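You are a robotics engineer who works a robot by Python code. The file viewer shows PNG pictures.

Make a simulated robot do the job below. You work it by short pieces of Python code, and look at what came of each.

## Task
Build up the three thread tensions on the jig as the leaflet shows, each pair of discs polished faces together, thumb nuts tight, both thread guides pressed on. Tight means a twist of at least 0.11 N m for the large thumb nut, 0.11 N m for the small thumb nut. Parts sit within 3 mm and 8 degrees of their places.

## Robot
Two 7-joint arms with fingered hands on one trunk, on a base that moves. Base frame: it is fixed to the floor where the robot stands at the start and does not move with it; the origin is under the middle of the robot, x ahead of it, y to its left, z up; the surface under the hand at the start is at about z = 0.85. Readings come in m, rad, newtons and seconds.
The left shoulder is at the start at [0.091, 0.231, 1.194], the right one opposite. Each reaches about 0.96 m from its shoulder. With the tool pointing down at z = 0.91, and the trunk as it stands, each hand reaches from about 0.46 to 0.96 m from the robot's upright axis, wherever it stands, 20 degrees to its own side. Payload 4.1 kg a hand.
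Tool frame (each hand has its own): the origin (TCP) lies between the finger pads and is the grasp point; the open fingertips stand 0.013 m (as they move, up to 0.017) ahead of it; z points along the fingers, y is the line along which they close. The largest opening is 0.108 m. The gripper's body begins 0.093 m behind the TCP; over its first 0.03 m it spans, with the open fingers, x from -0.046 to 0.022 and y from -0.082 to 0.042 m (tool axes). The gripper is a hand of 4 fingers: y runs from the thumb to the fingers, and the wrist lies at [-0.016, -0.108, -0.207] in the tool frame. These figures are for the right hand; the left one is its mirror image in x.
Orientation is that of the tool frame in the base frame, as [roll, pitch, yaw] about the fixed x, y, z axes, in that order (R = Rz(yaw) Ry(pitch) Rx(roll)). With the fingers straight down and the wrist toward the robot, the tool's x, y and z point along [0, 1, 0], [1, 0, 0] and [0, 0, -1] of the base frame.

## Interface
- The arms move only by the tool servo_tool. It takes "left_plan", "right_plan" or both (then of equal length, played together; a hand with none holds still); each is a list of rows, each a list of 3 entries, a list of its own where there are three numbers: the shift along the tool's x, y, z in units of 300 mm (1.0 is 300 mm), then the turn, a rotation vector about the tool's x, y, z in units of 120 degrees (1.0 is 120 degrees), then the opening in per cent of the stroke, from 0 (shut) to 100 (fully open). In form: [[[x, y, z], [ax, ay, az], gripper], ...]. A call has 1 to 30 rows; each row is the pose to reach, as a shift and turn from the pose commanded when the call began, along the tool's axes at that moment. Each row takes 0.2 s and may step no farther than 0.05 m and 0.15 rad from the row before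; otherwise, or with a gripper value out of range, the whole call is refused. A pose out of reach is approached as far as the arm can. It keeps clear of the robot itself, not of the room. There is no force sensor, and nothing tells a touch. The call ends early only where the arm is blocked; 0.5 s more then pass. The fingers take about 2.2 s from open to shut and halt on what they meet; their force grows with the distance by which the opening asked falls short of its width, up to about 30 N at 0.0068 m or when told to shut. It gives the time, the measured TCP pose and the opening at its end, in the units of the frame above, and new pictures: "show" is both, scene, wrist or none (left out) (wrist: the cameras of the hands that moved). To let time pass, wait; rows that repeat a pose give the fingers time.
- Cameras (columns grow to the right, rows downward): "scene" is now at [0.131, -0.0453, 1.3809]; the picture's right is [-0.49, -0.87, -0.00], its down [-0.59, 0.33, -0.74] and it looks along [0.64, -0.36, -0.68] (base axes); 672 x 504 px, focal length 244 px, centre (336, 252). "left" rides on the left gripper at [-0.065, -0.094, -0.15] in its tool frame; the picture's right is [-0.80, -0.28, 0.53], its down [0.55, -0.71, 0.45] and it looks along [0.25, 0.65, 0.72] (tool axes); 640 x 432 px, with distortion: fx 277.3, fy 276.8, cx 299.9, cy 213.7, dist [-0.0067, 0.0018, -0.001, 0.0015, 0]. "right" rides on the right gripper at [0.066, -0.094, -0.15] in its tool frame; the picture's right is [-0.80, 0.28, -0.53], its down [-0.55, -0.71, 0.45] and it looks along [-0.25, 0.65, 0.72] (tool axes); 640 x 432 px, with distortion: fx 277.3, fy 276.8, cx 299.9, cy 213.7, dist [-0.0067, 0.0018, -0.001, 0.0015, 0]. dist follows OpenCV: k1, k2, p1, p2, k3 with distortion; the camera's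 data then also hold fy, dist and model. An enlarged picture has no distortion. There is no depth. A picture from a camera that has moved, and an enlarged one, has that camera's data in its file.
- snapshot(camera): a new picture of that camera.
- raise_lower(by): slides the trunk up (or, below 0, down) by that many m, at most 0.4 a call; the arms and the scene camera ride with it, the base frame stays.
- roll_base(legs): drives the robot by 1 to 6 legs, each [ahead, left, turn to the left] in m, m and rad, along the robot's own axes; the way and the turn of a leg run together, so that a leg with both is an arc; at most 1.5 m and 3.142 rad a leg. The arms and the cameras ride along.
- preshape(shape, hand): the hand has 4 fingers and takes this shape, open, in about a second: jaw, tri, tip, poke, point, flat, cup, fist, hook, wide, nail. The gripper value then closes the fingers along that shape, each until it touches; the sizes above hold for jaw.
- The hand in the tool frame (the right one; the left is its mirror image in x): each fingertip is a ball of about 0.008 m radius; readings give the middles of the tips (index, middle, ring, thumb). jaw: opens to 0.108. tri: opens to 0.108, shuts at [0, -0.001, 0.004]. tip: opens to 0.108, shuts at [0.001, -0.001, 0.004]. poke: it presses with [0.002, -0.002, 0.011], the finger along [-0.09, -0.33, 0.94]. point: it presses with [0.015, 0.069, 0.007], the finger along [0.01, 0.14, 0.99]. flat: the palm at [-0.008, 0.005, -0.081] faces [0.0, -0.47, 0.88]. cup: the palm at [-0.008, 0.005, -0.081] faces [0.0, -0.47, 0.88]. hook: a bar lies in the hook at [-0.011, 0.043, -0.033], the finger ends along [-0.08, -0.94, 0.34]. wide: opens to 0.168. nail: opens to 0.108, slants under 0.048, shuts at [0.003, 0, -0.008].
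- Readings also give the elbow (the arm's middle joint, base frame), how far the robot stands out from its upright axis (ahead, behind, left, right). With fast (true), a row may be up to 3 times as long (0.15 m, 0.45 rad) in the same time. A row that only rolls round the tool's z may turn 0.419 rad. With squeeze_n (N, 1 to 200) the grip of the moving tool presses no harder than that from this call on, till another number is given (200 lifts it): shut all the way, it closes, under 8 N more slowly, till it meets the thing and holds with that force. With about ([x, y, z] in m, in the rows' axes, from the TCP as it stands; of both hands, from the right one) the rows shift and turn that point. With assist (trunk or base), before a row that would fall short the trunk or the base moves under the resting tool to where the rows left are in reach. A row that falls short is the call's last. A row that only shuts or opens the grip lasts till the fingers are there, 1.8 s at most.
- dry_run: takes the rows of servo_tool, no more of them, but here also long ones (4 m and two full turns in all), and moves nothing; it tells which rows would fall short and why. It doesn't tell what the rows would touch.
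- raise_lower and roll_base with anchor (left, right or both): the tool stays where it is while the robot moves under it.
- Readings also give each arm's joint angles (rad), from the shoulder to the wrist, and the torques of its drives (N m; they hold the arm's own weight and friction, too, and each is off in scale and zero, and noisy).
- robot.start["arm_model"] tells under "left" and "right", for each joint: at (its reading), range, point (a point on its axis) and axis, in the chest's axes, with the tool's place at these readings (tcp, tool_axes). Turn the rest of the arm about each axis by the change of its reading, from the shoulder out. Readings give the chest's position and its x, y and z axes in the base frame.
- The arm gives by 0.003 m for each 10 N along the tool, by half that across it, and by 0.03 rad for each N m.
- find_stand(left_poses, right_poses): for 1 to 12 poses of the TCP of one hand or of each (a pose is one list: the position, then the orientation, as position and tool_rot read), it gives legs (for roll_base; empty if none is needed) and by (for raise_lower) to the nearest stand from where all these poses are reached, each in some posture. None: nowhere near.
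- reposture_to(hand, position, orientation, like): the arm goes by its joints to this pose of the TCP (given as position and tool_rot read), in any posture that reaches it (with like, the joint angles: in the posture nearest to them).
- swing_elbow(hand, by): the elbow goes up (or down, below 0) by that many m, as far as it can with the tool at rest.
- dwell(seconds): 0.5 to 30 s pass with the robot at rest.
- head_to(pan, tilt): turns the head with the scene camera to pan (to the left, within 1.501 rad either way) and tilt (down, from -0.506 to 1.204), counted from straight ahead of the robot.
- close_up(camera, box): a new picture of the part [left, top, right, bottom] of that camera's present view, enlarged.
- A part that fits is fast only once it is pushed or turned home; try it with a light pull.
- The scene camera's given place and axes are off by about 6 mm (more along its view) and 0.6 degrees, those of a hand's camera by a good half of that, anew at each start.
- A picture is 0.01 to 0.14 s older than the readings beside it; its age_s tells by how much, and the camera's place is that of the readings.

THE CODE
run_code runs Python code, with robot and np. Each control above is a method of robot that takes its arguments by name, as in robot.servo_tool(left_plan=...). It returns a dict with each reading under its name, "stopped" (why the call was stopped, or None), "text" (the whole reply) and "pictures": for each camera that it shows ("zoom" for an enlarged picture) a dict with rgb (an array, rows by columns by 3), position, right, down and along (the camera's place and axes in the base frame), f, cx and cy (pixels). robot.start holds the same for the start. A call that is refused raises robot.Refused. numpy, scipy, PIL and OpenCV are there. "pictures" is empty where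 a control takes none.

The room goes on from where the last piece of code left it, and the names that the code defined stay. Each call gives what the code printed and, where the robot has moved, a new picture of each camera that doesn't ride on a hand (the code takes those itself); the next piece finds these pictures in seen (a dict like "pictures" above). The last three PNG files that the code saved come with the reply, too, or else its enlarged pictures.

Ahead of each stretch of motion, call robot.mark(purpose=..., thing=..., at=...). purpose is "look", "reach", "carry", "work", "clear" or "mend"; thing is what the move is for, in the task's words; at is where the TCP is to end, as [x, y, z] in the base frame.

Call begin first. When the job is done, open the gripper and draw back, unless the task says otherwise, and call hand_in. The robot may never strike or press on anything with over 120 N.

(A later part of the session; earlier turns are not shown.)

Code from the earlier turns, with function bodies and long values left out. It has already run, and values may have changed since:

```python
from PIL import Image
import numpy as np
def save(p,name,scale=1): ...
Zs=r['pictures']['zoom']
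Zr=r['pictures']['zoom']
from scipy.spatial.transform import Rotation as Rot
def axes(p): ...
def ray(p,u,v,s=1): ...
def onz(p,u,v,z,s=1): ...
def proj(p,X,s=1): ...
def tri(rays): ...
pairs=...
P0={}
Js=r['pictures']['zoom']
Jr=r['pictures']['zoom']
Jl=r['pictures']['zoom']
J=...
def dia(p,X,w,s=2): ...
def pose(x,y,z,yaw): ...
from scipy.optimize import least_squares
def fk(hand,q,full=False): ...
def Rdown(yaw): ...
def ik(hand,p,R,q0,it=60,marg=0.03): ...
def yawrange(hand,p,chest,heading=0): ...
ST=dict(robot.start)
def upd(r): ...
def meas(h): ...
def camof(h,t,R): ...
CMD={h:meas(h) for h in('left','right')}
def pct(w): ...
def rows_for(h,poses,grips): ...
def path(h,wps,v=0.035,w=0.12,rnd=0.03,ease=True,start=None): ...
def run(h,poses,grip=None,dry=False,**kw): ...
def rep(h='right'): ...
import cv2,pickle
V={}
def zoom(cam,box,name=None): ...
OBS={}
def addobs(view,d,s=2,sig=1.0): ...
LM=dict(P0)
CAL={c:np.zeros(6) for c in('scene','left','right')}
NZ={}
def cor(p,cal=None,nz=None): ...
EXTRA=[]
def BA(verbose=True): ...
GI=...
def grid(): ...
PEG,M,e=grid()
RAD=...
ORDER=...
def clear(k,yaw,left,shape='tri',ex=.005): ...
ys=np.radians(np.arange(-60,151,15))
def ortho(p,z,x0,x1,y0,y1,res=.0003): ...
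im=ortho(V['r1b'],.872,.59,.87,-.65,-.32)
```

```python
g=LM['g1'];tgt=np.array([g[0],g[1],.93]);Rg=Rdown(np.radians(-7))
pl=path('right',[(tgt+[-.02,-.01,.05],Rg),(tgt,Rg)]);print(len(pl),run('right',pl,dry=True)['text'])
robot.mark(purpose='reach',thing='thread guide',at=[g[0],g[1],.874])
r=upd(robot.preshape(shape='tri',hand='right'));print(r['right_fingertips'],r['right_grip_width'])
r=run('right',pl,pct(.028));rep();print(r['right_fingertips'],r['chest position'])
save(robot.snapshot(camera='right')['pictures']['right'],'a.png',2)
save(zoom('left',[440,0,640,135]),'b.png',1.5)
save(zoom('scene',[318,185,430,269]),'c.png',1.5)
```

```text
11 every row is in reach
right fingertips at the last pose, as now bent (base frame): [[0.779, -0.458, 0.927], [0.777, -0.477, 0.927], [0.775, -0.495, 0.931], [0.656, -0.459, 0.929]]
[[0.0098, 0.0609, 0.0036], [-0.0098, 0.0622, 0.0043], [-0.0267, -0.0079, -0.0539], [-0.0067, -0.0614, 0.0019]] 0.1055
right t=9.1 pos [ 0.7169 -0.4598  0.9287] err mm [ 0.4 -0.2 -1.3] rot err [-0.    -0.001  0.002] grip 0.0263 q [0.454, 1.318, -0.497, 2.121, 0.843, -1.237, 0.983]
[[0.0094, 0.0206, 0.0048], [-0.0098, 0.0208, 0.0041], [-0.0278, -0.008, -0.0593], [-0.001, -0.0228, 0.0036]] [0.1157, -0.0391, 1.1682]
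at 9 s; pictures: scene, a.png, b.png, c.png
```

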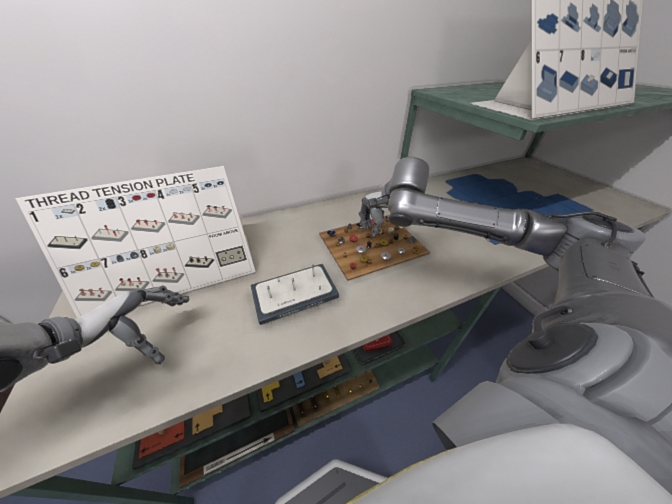

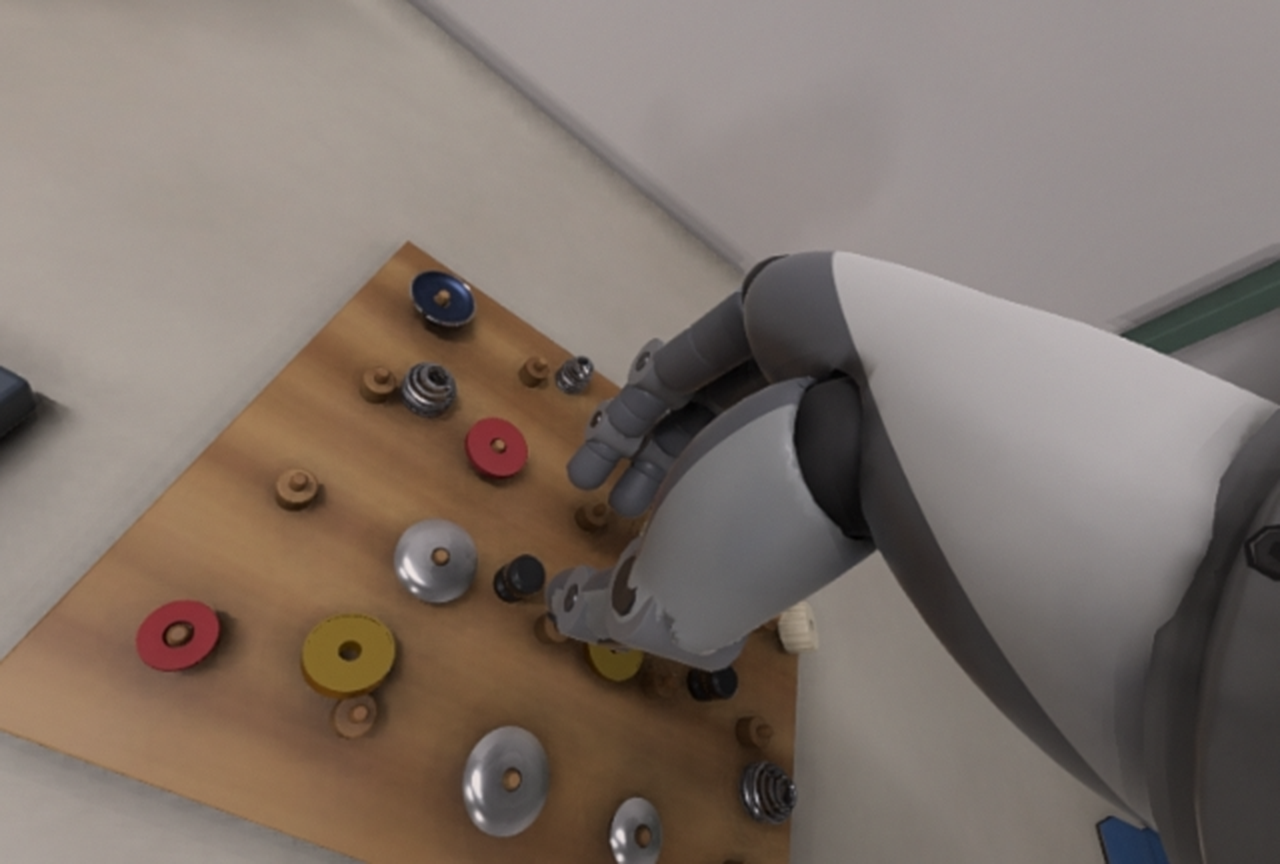

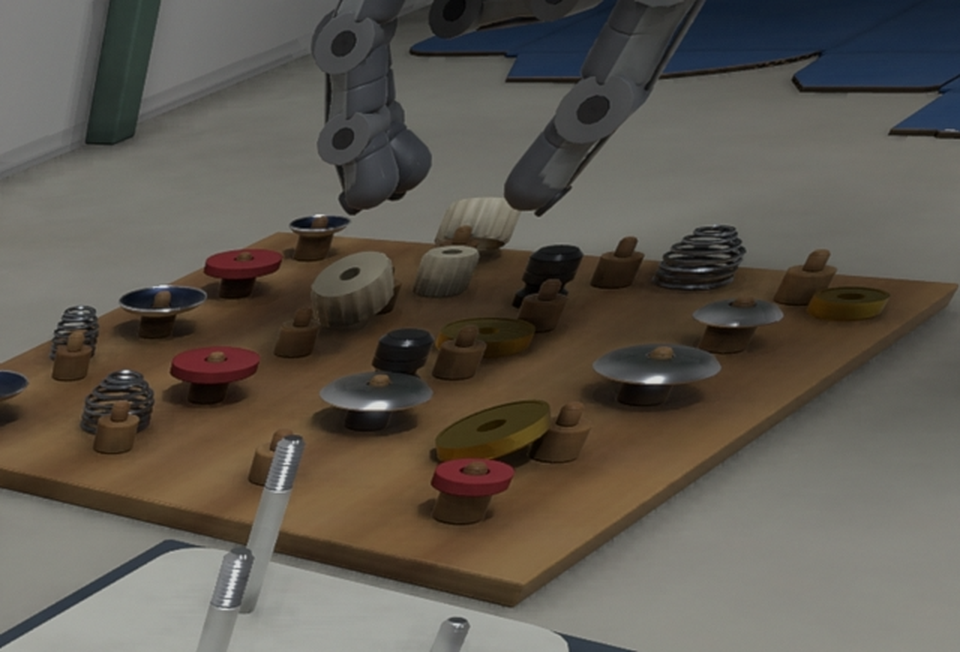

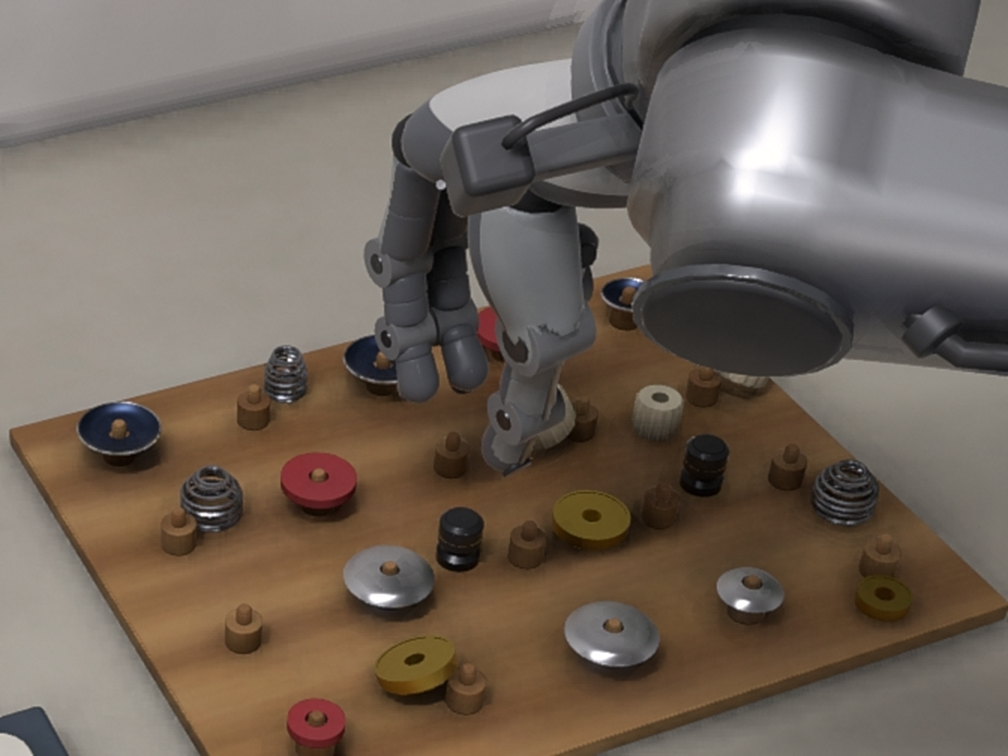

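```python
def tips(h='right'):
    t,R=meas(h);return t+np.array(ST[h+'_fingertips'])@R.T
FULL={}
def basecam(cam):
    if FULL.get(cam,{}).get('stamp')!=(cam,ST['time_s']):
        p=robot.snapshot(camera=cam)['pictures'][cam];p['cam']=cam;p['stamp']=(cam,ST['time_s']);FULL[cam]=p
    return FULL[cam]
def zat(cam,X,mag=6,name=None):
    p=basecam(cam);u,v=proj(cor(p),X);H,W=p['rgb'].shape[:2];w=W/mag;h=H/mag
    l=np.clip(u-w/2,0,W-w);t=np.clip(v-h/2,0,H-h);return zoom(cam,[l,t,l+w,t+h],name)
def canvas(p,s=2,gain=1.):
    im=cv2.resize(p['rgb'],None,fx=s,fy=s,interpolation=cv2.INTER_CUBIC)
    return im if gain==1 else (255*(im/255.)**(1/gain)).astype('u1')
def dots(im,uv,col=(0,255,0),r=1):
    for u,v in np.atleast_2d(uv):
        if np.isfinite(u) and abs(u)<1e4 and abs(v)<1e4: cv2.circle(im,(int(round((u-.5)*8)),int(round((v-.5)*8))),int(r*8),col,-1,cv2.LINE_AA,3)
def ballpts(p,X,r=.008,n=36):
    d=X-p['position'];D=np.linalg.norm(d);d/=D;a=np.cross(d,p['down']);a/=np.linalg.norm(a);b=np.cross(d,a);th=np.linspace(0,2*np.pi,n,endpoint=False)
    return X-d*r*r/D+r*np.sqrt(1-r*r/D/D)*(np.outer(np.cos(th),a)+np.outer(np.sin(th),b))
T=tips();t,R=meas('right')
for cam,fn in(('right','a.png'),('left','b.png'),('scene','c.png')):
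    p=zat(cam,T[[0,1,3]].mean(0),6 if cam!='right' else 3.5,'f2'+cam[0]);s=2;im=canvas(p,s,1.4);q=cor(p)
    for i in(0,1,3): dots(im,proj(q,ballpts(q,T[i]),s));dots(im,proj(q,T[i],s),(255,0,0),2);print(cam,i,proj(q,T[i],s))
    Image.fromarray(im).save(fn)
zoom('right',[0,110,430,432],'r2b');zoom('scene',[318,205,430,289],'s2b');zoom('left',[400,30,640,130],'l2b');T2=T.copy()
```

```text
right 0 [602.3465 271.8017]
right 1 [753.4595 364.2303]
right 3 [554.71   699.7025]
left 0 [481.7957 453.0391]
left 1 [564.4279 409.141 ]
left 3 [893.1759 442.3321]
scene 0 [607.4394 478.7742]
scene 1 [672.9266 459.6313]
scene 3 [723.454  562.1283]
at 9 s; pictures: a.png, b.png, c.png
```

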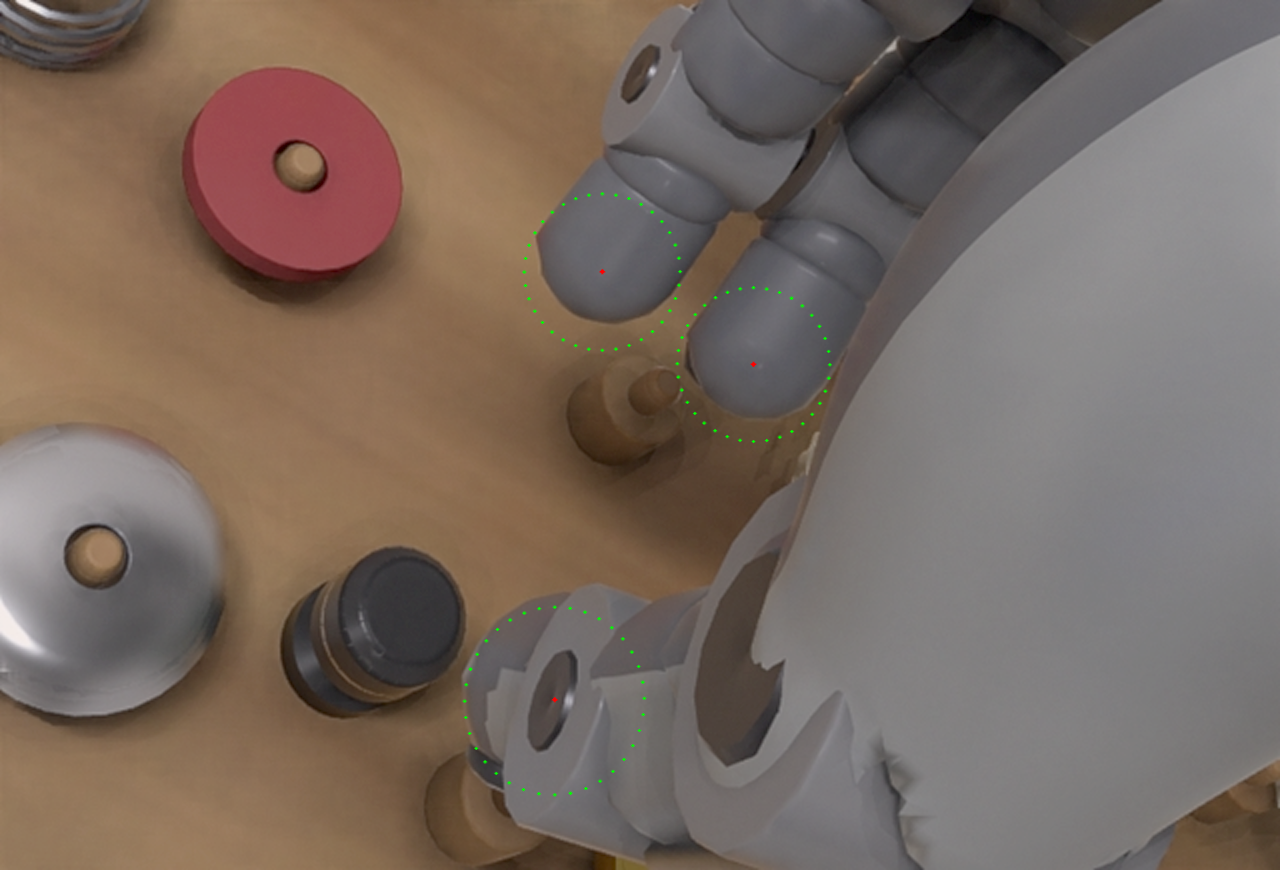

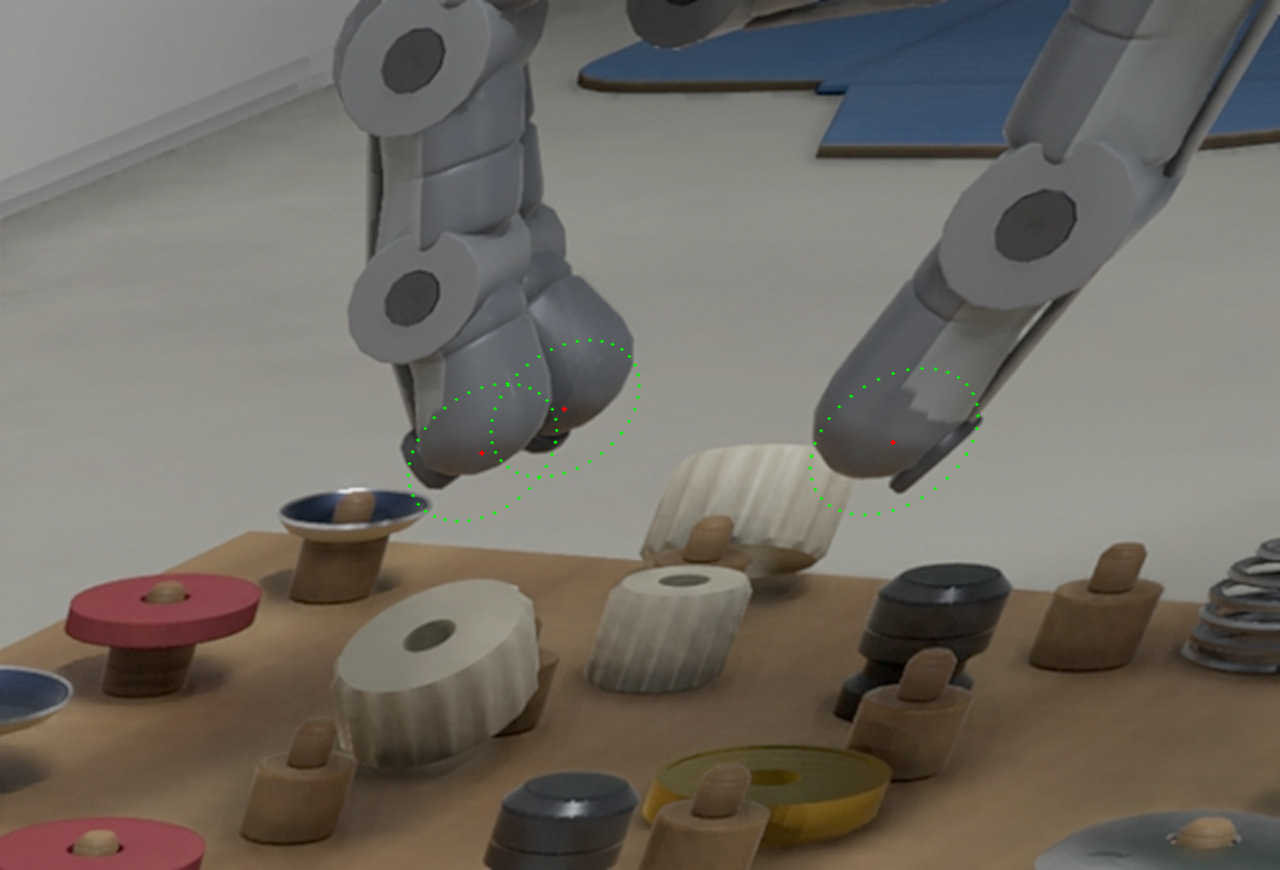

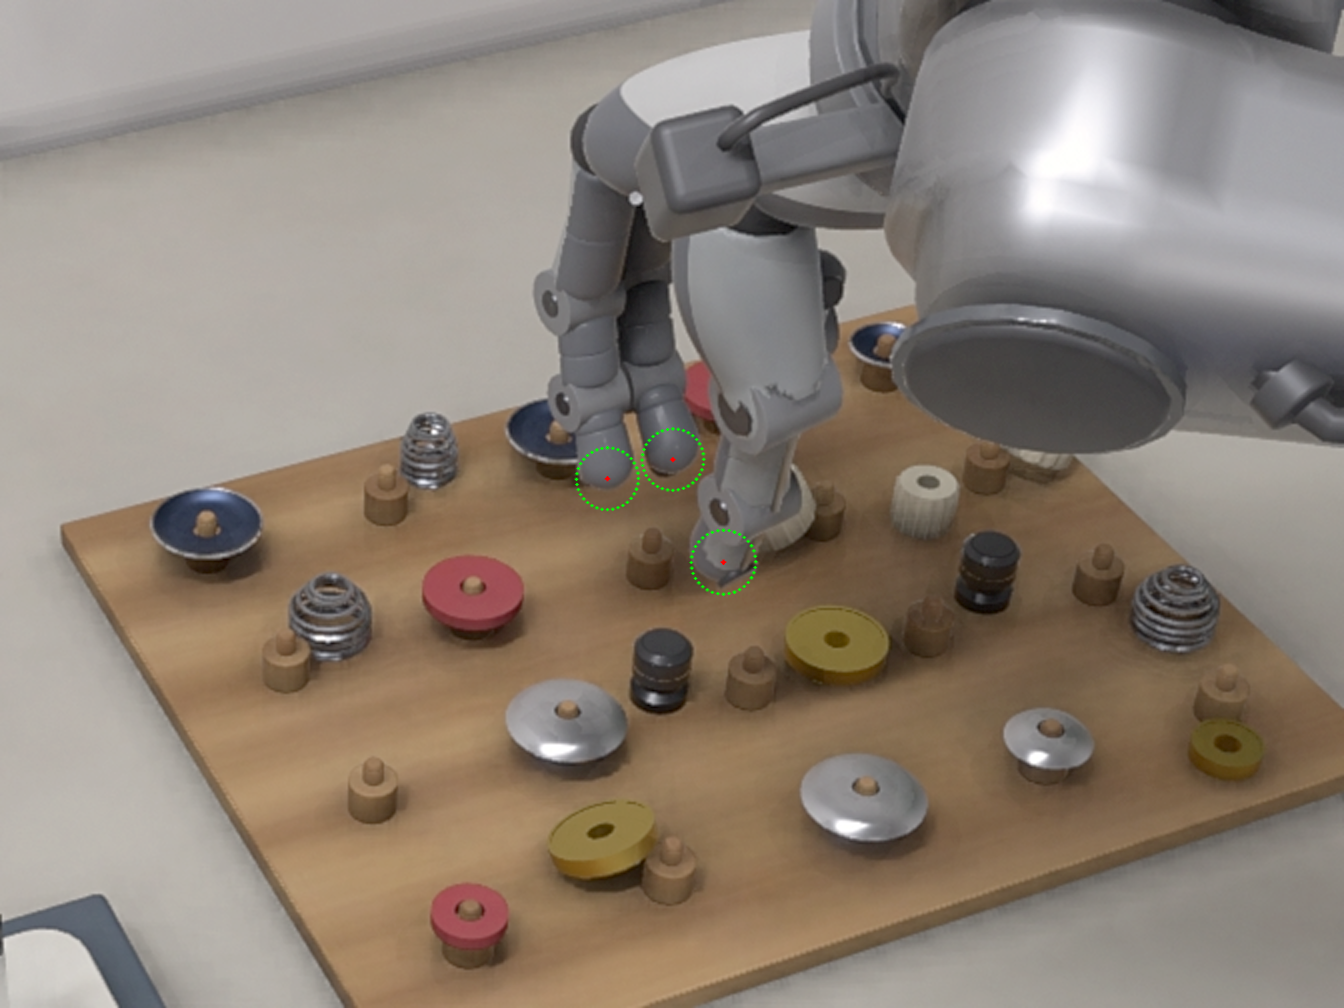

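```python
from scipy.spatial import ConvexHull
from scipy.ndimage import map_coordinates,gaussian_filter,gaussian_filter1d
TH=np.linspace(0,2*np.pi,120,endpoint=False)
def basis(n):
    n=np.asarray(n,float)/np.linalg.norm(n);a=np.cross([0,1.,0],n);a/=np.linalg.norm(a);return a,np.cross(n,a),n
def rings(C,n,prof):
    a,b,n=basis(n);u=np.outer(np.cos(TH),a)+np.outer(np.sin(TH),b)
    return np.vstack([C+h*n+r*u for h,r in prof])
def hull(q,C,n,prof,N=80):
    uv=proj(q,rings(C,n,prof));H=uv[ConvexHull(uv).vertices];H=np.vstack([H,H[:1]]);L=np.r_[0,np.cumsum(np.linalg.norm(np.diff(H,axis=0),axis=1))]
    s=np.linspace(0,L[-1],N,endpoint=False);g=lambda s:np.stack([np.interp(s%L[-1],L,H[:,j]) for j in(0,1)],-1)
    P=g(s);t=g(s+L[-1]/120)-g(s-L[-1]/120);t/=np.linalg.norm(t,axis=1,keepdims=True);m=np.stack([t[:,1],-t[:,0]],-1)
    if ((P-P.mean(0))*m).sum()<0: m=-m
    return P,m
def labim(p):
    if 'lab' not in p:
        L=cv2.cvtColor(p['rgb'].astype('f4')/255,cv2.COLOR_RGB2Lab);p['lab']=np.stack([gaussian_filter(L[...,i],.8) for i in range(3)],-1)
    return p['lab']
def edges(p,P,m,rad,wt=(.5,1,1)):
    L=labim(p);s=np.arange(-rad-2,rad+2.01,.25);t=np.stack([-m[:,1],m[:,0]],-1);pr=0
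    for o in(-1.5,0,1.5):
        Q=P[:,None]+m[:,None]*s[None,:,None]+t[:,None]*o-.5
        pr=pr+np.stack([map_coordinates(L[...,i],[Q[...,1],Q[...,0]],order=1,mode='nearest') for i in range(3)],-1)/3
    G=np.linalg.norm(gaussian_filter1d(pr,2,axis=1,order=1)*wt,axis=2)*4
    pk=np.zeros_like(G);pk[:,1:-1]=G[:,1:-1]*((G[:,1:-1]>=G[:,:-2])&(G[:,1:-1]>=G[:,2:]));pk[:,np.abs(s)>rad]=0
    i=np.argmax(pk*np.exp(-.5*(s/(rad*.7))**2),1);g=pk[np.arange(len(P)),i];E=P+m*s[i][:,None]
    H,W=L.shape[:2];ok=(g>.5)&(E[:,0]>3)&(E[:,0]<W-3)&(E[:,1]>3)&(E[:,1]<H-3)
    return E,g,ok
def fitsil(ps,C,prof,n=(0,0,1),free='xyz',rads=(8,5,3,2),wt=(.5,1,1),mask=None,prior=None,scale=False):
    """ps: views; free: subset of x y z t(ilt) v(iew plane only)."""
    qs=[cor(p) for p in ps];C0=np.array(C,float);a,b,n0=basis(n);x=np.zeros(7)
    B=np.eye(3)
    if 'v' in free:
        d=C0-qs[0]['position'];B=np.array(basis(d)).T;idx=[0,1]
    else: idx=[i for i,c in enumerate('xyz') if c in free]
    if 't' in free: idx+=[3,4]
    if scale: idx+=[5]
    if 'h' in free: idx+=[6]
    def mod(x): 
        nn=n0+a*x[3]*50+b*x[4]*50;return C0+B@x[:3],nn/np.linalg.norm(nn),[(h*(1+x[6]*100),r+x[5]) for h,r in prof]
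    for rad in rads:
        D=[]
        for k,(p,q) in enumerate(zip(ps,qs)):
            P,m=hull(q,*mod(x));E,g,ok=edges(p,P,m,rad,wt)
            if mask is not None: ok&=mask(k,E,m)
            D.append((E[ok],m[ok],np.minimum(g[ok]/2,1)**.5))
        def f(y,raw=False):
            xx=x.copy();xx[idx]=y*1e-3;X=rings(*mod(xx));o=[((proj(q,X)@m.T).max(0)-(E*m).sum(1))*(1 if raw else w) for q,(E,m,w) in zip(qs,D)]
            if raw: return o
            return np.concatenate(o+[y*(.02 if prior is None else prior)])
        s=least_squares(f,x[idx]*1e3,loss='cauchy',f_scale=max(.5,rad/4),diff_step=None);x[idx]=s.x*1e-3
    res=f(s.x,True);C,nn,pf=mod(x)
    return dict(C=C,n=nn,prof=pf,dr=x[5],D=D,res=res,inl=[int((np.abs(r)<.8).sum()) for r in res],ps=ps)
def showfit(F,k=0,s=2,pad=25,gain=1.3,size=None):
    p=F['ps'][k];q=cor(p);P,m=hull(q,F['C'],F['n'],F['prof']);lo=np.maximum(P.min(0)-pad,0).astype(int);hi=(P.max(0)+pad).astype(int)
    c=p['rgb'][lo[1]:hi[1],lo[0]:hi[0]]
    if size: s=size/max(c.shape[:2])
    im=canvas(dict(rgb=c),s,gain);dots(im,(P-lo)*s,(0,255,0),1);E=F['D'][k][0];bad=np.abs(F['res'][k])>.8
    if bad.any(): dots(im,(E[bad]-lo)*s,(255,0,255),1)
    return im
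def sheet(ims,cols=6,cell=220,name='a.png'):
    rows=(len(ims)+cols-1)//cols;S=np.zeros((rows*cell,min(cols,len(ims))*cell,3),'u1')
    for i,im in enumerate(ims):
        im=im[:cell,:cell];S[i//cols*cell:i//cols*cell+im.shape[0],i%cols*cell:i%cols*cell+im.shape[1]]=im
    Image.fromarray(S).save(name)
addobs('f2r',dict(redL1=(303,164),silL1=(99,553),g1=(402,613),t0=(611,251),t1=(760,346)))
addobs('f2l',dict(t0=(485,411),t1=(566,372),t3=(888,411),bluS=(357,497),redL2=(169,586),nutL1=(430,636),nutS=(686,581),g2=(945,578),g1=(572,788),redL1=(98,835),silL1=(1210,824)),sig=1.5)
addobs('f2s',dict(t0=(605,461),t1=(671,447),c_fl=(61,528),redS=(470,906),peg_a=(373,764),silL1=(568,707),silL2=(867,784),silS=(1052,726),redL1=(473,582),bluL1=(206,516),g1=(662,643),g2=(991,546),brL2=(837,639),brL1=(601,830),brS=(1228,743),nutS=(928,482)))
for k in list(OBS):
    if k[1] in('t0','t1','t3'): OBS[k]=OBS[k][:2]+(3. if k[0]!='f2s' else 1.5,)
LM.update(t0=T2[0].copy(),t1=T2[1].copy(),t3=T2[3].copy())
EXTRA[:]=[lambda L,cal:np.concatenate([(L['t%d'%i]-T2[i]-[0,0,.001])/[.001,.001,.0015] for i in(0,1,3)])]
BA();print([(LM['t%d'%i]-T2[i]) for i in(0,1,3)],LM['c_nl'],LM['g1'])
```

```text
scene [-2.2  0.2 -1.4  2.7 -5.  -1.8] +- [2.  1.7 2.  2.1 2.5 1.9]
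left [ 0.5  2.9  3.1 -5.9 -0.5  2.1] +- [1.5 1.2 1.6 1.5 2.2 1.9]
right [ 0.3  2.   2.6 -6.4 -5.  -3.7] +- [0.9 0.9 1.4 2.2 2.1 2. ]
{'f2l': 74.92, 'f2r': 0.79, 'f2s': 0.36, 'l0j': 0.55, 'l1b': 0.53, 'r0b': 0.56, 'r0j': 0.35, 'r1b': 0.32, 's0b': 0.38, 's0j': 0.37, 's1b': 0.3}
('left', 0.0) [-0.2  0.   0.3  0.5  1.2  0.5]
('left', 4.9) [ 0.  -0.  -0.   0.1 -0.1  0.2]
('left', 9.1) [ 0.   0.  -0.  -0.   0.1 -0.2]
('right', 0.0) [-0.2 -0.1  0.1 -0.6 -0.7 -0. ]
('right', 4.9) [-0.1  0.1 -0.1  0.3  0.9 -0. ]
('right', 9.1) [ 0.1 -0.1  0.1 -0.2 -0.4  0.1]
('scene', 0.0) [-0.   0.1  0.3 -0.1 -0.1 -0.3]
('scene', 4.9) [ 0.   0.  -0.   0.  -0.   0.1]
('scene', 9.1) [ 0. -0. -0.  0.  0. -0.]
lm sd [0.85 0.94 0.94]
[array([0.0001, 0.0001, 0.0021]), array([-0.    ,  0.0003,  0.0015]), array([0.0003, 0.0001, 0.0007])] [ 0.6289 -0.3295  0.8594] [ 0.7153 -0.4597  0.8784]
at 9 s; pictures: none, as the robot has not moved
```

```python
OBS[('f2l','silL2')]=OBS.pop(('f2l','silL1'));BA(False)
zb=np.mean([LM[k][2] for k in('c_nl','c_fl','c_nr','c_fr')]);print(zb)
PROF=dict(redL=[(-.002,.0137),(.002,.0137)],redS=[(-.002,.0092),(.002,.0092)],silL=[(-.0003,.0157),(.0003,.0157)],silS=[(-.0003,.0114),(.0003,.0114)],bluL=[(-.0003,.0157),(.0003,.0157)],bluS=[(-.0003,.0114),(.0003,.0114)],
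 brL=[(-.0025,.014),(.0025,.014)],brS=[(-.0025,.0097),(.0025,.0097)],g=[(-.0095,.0072),(-.0085,.0079),(.008,.0079),(.0095,.0064)],nutS=[(-.0075,.009),(.0075,.009)],nutL=[(-.0075,.0125),(.0075,.0125)])
kind=lambda k:k.rstrip('12')
H0=dict(redL=.012,redS=.012,silL=.0115,silS=.0115,bluL=.0145,bluS=.014,brL=.003,brS=.003,g=.0095,nutS=.0075)
FIT={};ims=[]
for k in['redL1','redS','silL1','silL2','silS','bluL1','bluL2','bluS','brL2','brS','g1','nutS']:
    C=np.r_[LM[k][:2],zb+H0[kind(k)]];vs=['s1b','r1b','l1b','r0b']+(['r2b'] if k in('redL1','redS','silL1','silL2','bluL1','g1') else [])
    F=fitsil([V[v] for v in vs],C,PROF[kind(k)],free='xyz'+('h' if k[:2] in('re','br','g1','nu') else ''),scale=True,rads=(4,3,2,1.5));FIT[k]=F
    print(k,F['C'],'h',round(F['C'][2]-zb,4),np.round(F['prof'],4).tolist(),F['inl'])
    ims+=[showfit(F,i,size=220,pad=8) for i in(0,2,-1)]
sheet(ims)
```

```text
0.8593368400095222
redL1 [ 0.7653 -0.4315  0.872 ] h 0.0127 [[-0.002, 0.0137], [0.002, 0.0137]] [70, 64, 80, 70, 73]
redS [ 0.659  -0.365   0.8721] h 0.0128 [[-0.0021, 0.0093], [0.0021, 0.0093]] [80, 66, 80, 70, 80]
silL1 [ 0.7095 -0.4262  0.8706] h 0.0113 [[-0.0003, 0.0159], [0.0003, 0.0159]] [80, 80, 58, 80, 77]
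silL2 [ 0.6484 -0.4766  0.8705] h 0.0111 [[-0.0003, 0.0159], [0.0003, 0.0159]] [80, 76, 58, 80, 77]
silS [ 0.6431 -0.5323  0.8703] h 0.011 [[-0.0003, 0.0114], [0.0003, 0.0114]] [80, 80, 52, 80]
bluL1 [ 0.8261 -0.3811  0.8732] h 0.0139 [[-0.0003, 0.0156], [0.0003, 0.0156]] [75, 75, 73, 70, 73]
bluL2 [ 0.8156 -0.4926  0.873 ] h 0.0136 [[-0.0003, 0.0156], [0.0003, 0.0156]] [77, 71, 73, 69]
bluS [ 0.8051 -0.6042  0.8727] h 0.0133 [[-0.0003, 0.0111], [0.0003, 0.0111]] [75, 65, 66, 66]
brL2 [ 0.7067 -0.5126  0.8635] h 0.0042 [[-0.0021, 0.0139], [0.0021, 0.0139]] [60, 62, 64, 68]
brS [ 0.6232 -0.577   0.863 ] h 0.0036 [[-0.0025, 0.0093], [0.0025, 0.0093]] [80, 63, 56, 68]
g1 [ 0.7156 -0.4604  0.8689] h 0.0096 [[-0.0096, 0.0069], [-0.0086, 0.0076], [0.0081, 0.0076], [0.0096, 0.0061]] [80, 74, 53, 80, 75]
nutS [ 0.7425 -0.5706  0.8669] h 0.0076 [[-0.0068, 0.0089], [0.0068, 0.0089]] [68, 64, 76, 59]
at 9 s; pictures: a.png
```

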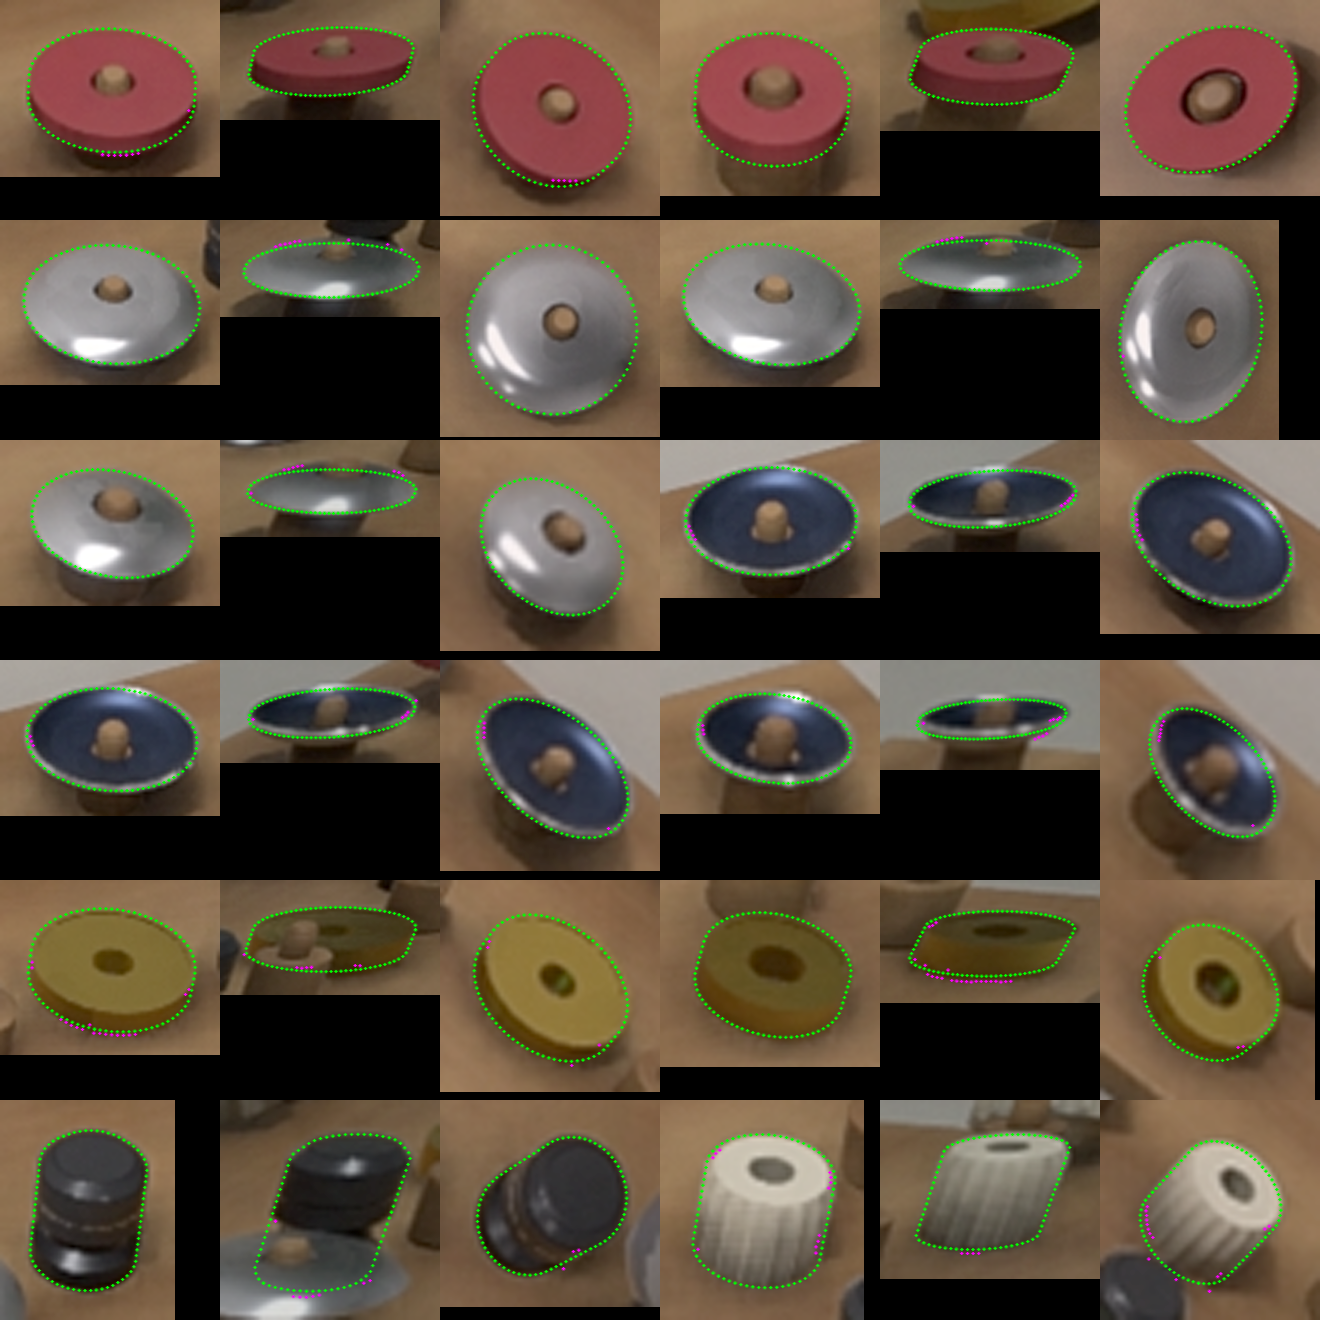

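```python
PROF.update(redS=[(-.002,.0093),(.002,.0093)],silL=[(-.0003,.0159),(.0003,.0159),(.002,.0105),(.0034,.004)],silS=[(-.0003,.0114),(.0003,.0114),(.002,.008),(.0034,.004)],bluL=[(-.0003,.0157),(.0003,.0157),(-.002,.0105),(-.0034,.004)],bluS=[(-.0003,.0112),(.0003,.0112),(-.002,.008),(-.0034,.004)],
  g=[(-.0096,.0069),(-.0086,.0076),(.0081,.0076),(.0096,.0061)],nutS=[(-.007,.0089),(.007,.0089)],brL=[(-.0022,.0139),(.0022,.0139)],brS=[(-.0024,.0093),(.0024,.0093)])
H0.update(redL=.0127,redS=.0127,silL=.0112,silS=.011,bluL=.0137,bluS=.0133,brL=.004,brS=.0037,g=.0096,nutS=.0076)
AK=['redL1','redL2','redS','silL1','silL2','silS','bluL1','bluL2','bluS','g1','g2','nutS','brL2','brS']
for k in AK: LM['c:'+k]=np.r_[LM[k][:2]+[0,-.0003],zb+H0[kind(k)]]
GONE=set()
def autoobs(vn,keys=None,rads=(6,4,2.5,1.5),mininl=56):
    p=V[vn];q=cor(p);H,W=p['rgb'].shape[:2];got=[]
    for k in keys or [k for k in AK if k not in GONE]:
        uv=proj(q,LM['c:'+k])
        if not(10<uv[0]<W-10 and 10<uv[1]<H-10): continue
        try: F=fitsil([p],LM['c:'+k],PROF[kind(k)],free='v',rads=rads)
        except Exception as e: continue
        if F['inl'][0]>=mininl:
            OBS[(vn,'c:'+k)]=(*proj(q,F['C']),.3 if k[:2] in('re','si','bl') else .5);got.append(k)
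    return got
for vn in['s0b','r0b','s1b','r1b','l1b','r2b','s2b','l2b','f2r']: print(vn,autoobs(vn,rads=(4,2.5,1.5)))
BA();print([(LM['t%d'%i]-T2[i]) for i in(0,1,3)],LM['c_nl'],LM['c:g1'])
```

```text
s0b ['redL1', 'redL2', 'redS', 'silL1', 'silL2', 'silS', 'bluL1', 'bluL2', 'bluS', 'g1', 'g2', 'nutS', 'brL2', 'brS']
r0b ['redL1', 'redL2', 'redS', 'silL1', 'silL2', 'silS', 'bluL1', 'bluL2', 'bluS', 'g1', 'g2', 'nutS', 'brL2', 'brS']
s1b ['redL1', 'redL2', 'redS', 'silL1', 'silL2', 'silS', 'bluL1', 'bluL2', 'bluS', 'g1', 'g2', 'nutS', 'brL2', 'brS']
r1b ['redL1', 'redL2', 'redS', 'silL1', 'silL2', 'silS', 'bluL1', 'bluL2', 'bluS', 'g1', 'g2', 'brL2', 'brS']
l1b ['redL1', 'redL2', 'redS', 'silL1', 'silL2', 'silS', 'bluL1', 'bluL2', 'g2', 'nutS', 'brL2', 'brS']
r2b ['redL1', 'redS', 'silL1', 'silL2', 'silS', 'bluL1', 'g1', 'g2']
s2b ['redL1', 'redS', 'silL1', 'silL2', 'silS', 'bluL1', 'g1', 'g2', 'nutS', 'brL2', 'brS']
l2b ['redL1', 'redL2', 'redS', 'silL2', 'bluL1', 'bluL2', 'g2', 'nutS', 'brL2', 'brS']
f2r []
scene [-2.6  0.7 -1.6  3.6 -4.5 -1.3] +- [1.5 1.3 1.5 1.6 1.9 1.6]
left [ 0.7  2.9  3.2 -6.3 -0.4  1.4] +- [1.3 1.1 1.4 1.4 1.8 1.6]
right [ 0.2  1.9  3.  -7.6 -4.8 -2.7] +- [0.8 0.8 1.  1.6 1.7 1.7]
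{'f2l': 0.84, 'f2r': 0.63, 'f2s': 0.41, 'l0j': 0.54, 'l1b': 0.46, 'l2b': 0.12, 'r0b': 0.49, 'r0j': 0.34, 'r1b': 0.29, 'r2b': 0.13, 's0b': 0.31, 's0j': 0.37, 's1b': 0.3, 's2b': 0.09}
('left', 0.0) [-0.2  0.1  0.3  0.8  1.2  0.3]
('left', 4.9) [ 0.1 -0.1 -0.1  0.2 -0.6 -0. ]
('left', 9.1) [-0.1  0.   0.1 -0.2  0.6  0.1]
('right', 0.0) [-0.5 -0.2  0.5 -0.3 -0.4  1. ]
('right', 4.9) [-0.1  0.1 -0.2  0.3  0.9  0.1]
('right', 9.1) [ 0.1 -0.1  0.1 -0.3 -0.4 -0.2]
('scene', 0.0) [-0.  -0.1  0.   0.  -0.  -0.2]
('scene', 4.9) [ 0.   0.   0.  -0.   0.   0.1]
('scene', 9.1) [-0.   0.  -0.   0.  -0.1 -0. ]
lm sd [0.78 0.85 0.91]
[array([0.0001, 0.0001, 0.0021]), array([-0.    ,  0.0002,  0.0014]), array([0.0004, 0.0001, 0.0007])] [ 0.6289 -0.3296  0.8592] [ 0.7154 -0.4605  0.8689]
at 9 s; pictures: none, as the robot has not moved
```

```python
def go(wps,grip=None,h='right',v=.035,w=.12,rnd=.03,hold=0,comp=True,**kw):
    """targets are for the measured pose; the present command-to-reading offset is carried along."""
    t,R=meas(h);dt=(CMD[h][0]-t) if comp else 0;dR=CMD[h][1]@R.T if comp else np.eye(3)
    pl=path(h,[(np.array(a,float)+dt,dR@b) for a,b in wps],v=v,w=w,rnd=rnd);pl+=[pl[-1]]*hold
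    return run(h,pl,grip,**kw)
def grip(w,h='right',**kw): return run(h,[CMD[h]],pct(w),**kw)
def at(p_world,R,off): return np.array(p_world)-R@np.array(off)
c=LM['c:g1'];tg_=at([c[0],c[1],.8592+.013],Rg,[0,.0005,.003]);print(tg_)
go([(tg_,Rg)],v=.02);rep()
r=grip(0,squeeze_n=12);rep();print(r['right_fingertips'])
pa=zat('right',c,6,'g1a');pb=zat('left',c,6,'g1b')
save(pa,'a.png',1.5);save(pb,'b.png',1.5)
```

```text
[ 0.7149 -0.4604  0.8752]
right t=10.6 pos [ 0.7144 -0.4609  0.8786] err mm [-0.1 -0.7  2.1] rot err [ 0.004  0.    -0.002] grip 0.0262 q [0.386, 1.257, -0.536, 2.086, 0.731, -1.183, 0.995]
right t=12.1 pos [ 0.7146 -0.4608  0.8785] err mm [ 0.1 -0.6  2. ] rot err [ 0.004  0.    -0.002] grip 0.0076 q [0.387, 1.255, -0.536, 2.084, 0.731, -1.183, 0.995]
[[0.0102, 0.01, 0.0037], [-0.0085, 0.0122, 0.0041], [-0.0271, -0.0073, -0.0636], [0.0013, -0.0116, 0.0024]]
at 12 s; pictures: scene, a.png, b.png
```

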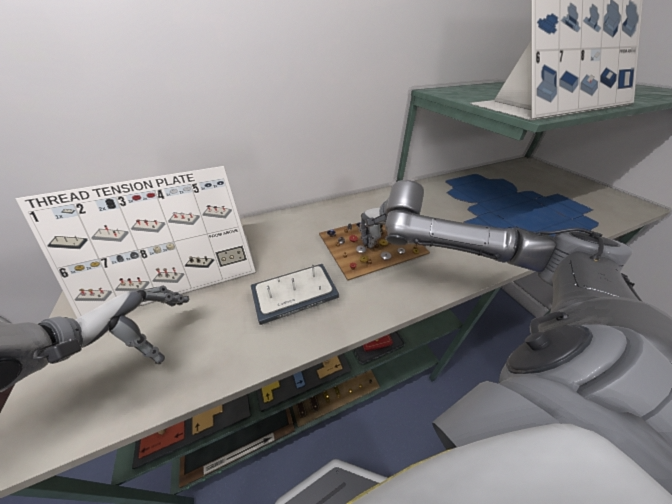

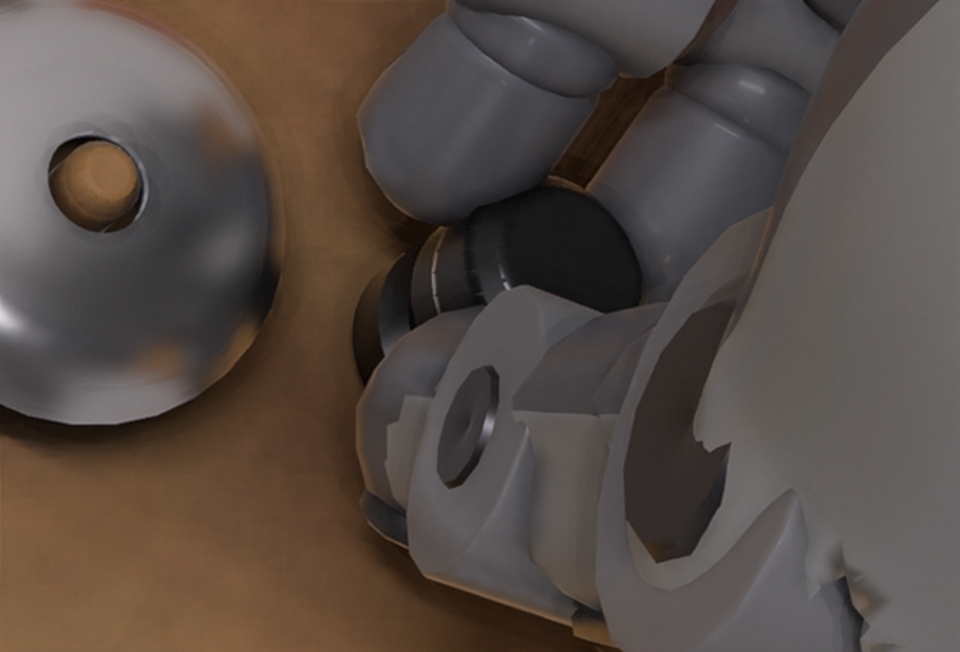

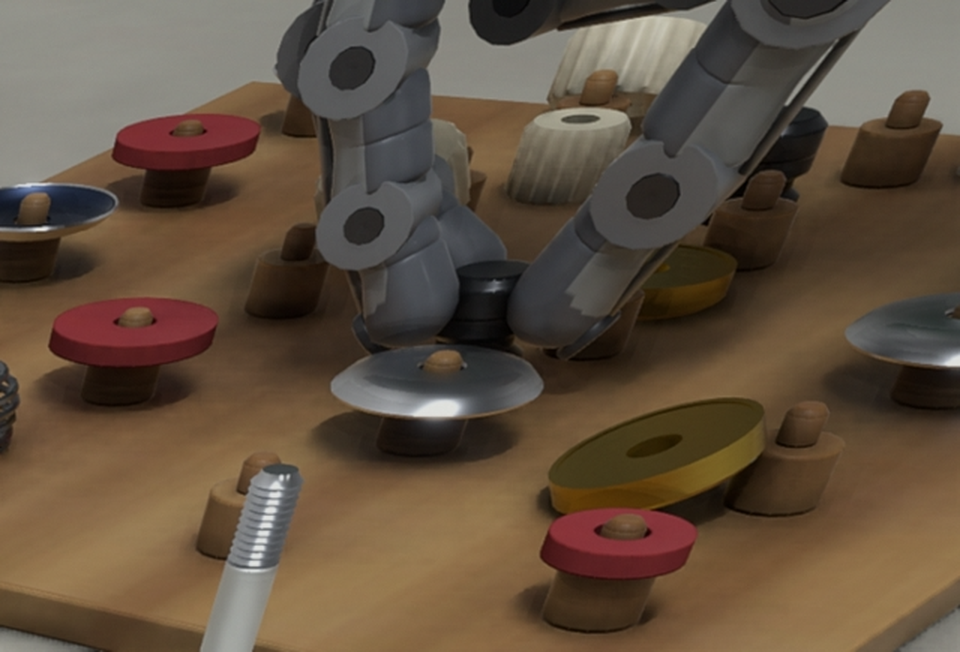

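```python
t,R=meas('right');F=fitsil([V['g1a'],V['g1b']],c,PROF['g'],free='xy',rads=(10,6,4,2));print(F['C'],F['inl'],R.T@(F['C']-t))
OFF=R.T@(F['C']-t);OFF[2]=(R.T@(c-t))[2]
Rp=Rdown(np.radians(35));pin=LM['p1_top'];print(pin,LM['p1_bot'])
hov=at(pin+[0,0,.0096+.008],Rp,OFF)
robot.mark(purpose='carry',thing='thread guide',at=(hov-[0,0,.019]).tolist())
go([(t+[0,0,.075],R),(np.r_[hov[:2],.975],Rp),(hov,Rp)],rnd=.035,comp=False);rep()
ps=[zat(cm,pin+[0,0,.008],m,'h1'+cm[0]) for cm,m in(('right',4),('left',6),('scene',6))]
for p,fn in zip(ps,'abc'): save(p,fn+'.png',1.5)
```

```text
[ 0.7159 -0.4615  0.8689] [19, 19] [-0.0006  0.0014  0.0096]
[ 0.698  -0.1536  0.8892] [ 0.6981 -0.1537  0.8786]
right t=16.1 pos [ 0.6973 -0.1537  0.9152] err mm [ 0.8  0.2 -1.2] rot err [ 0.001 -0.001 -0.001] grip 0.0068 q [0.81, 0.862, -0.841, 2.227, 0.812, -1.335, 0.73]
at 16 s; pictures: scene, a.png, b.png, c.png
```

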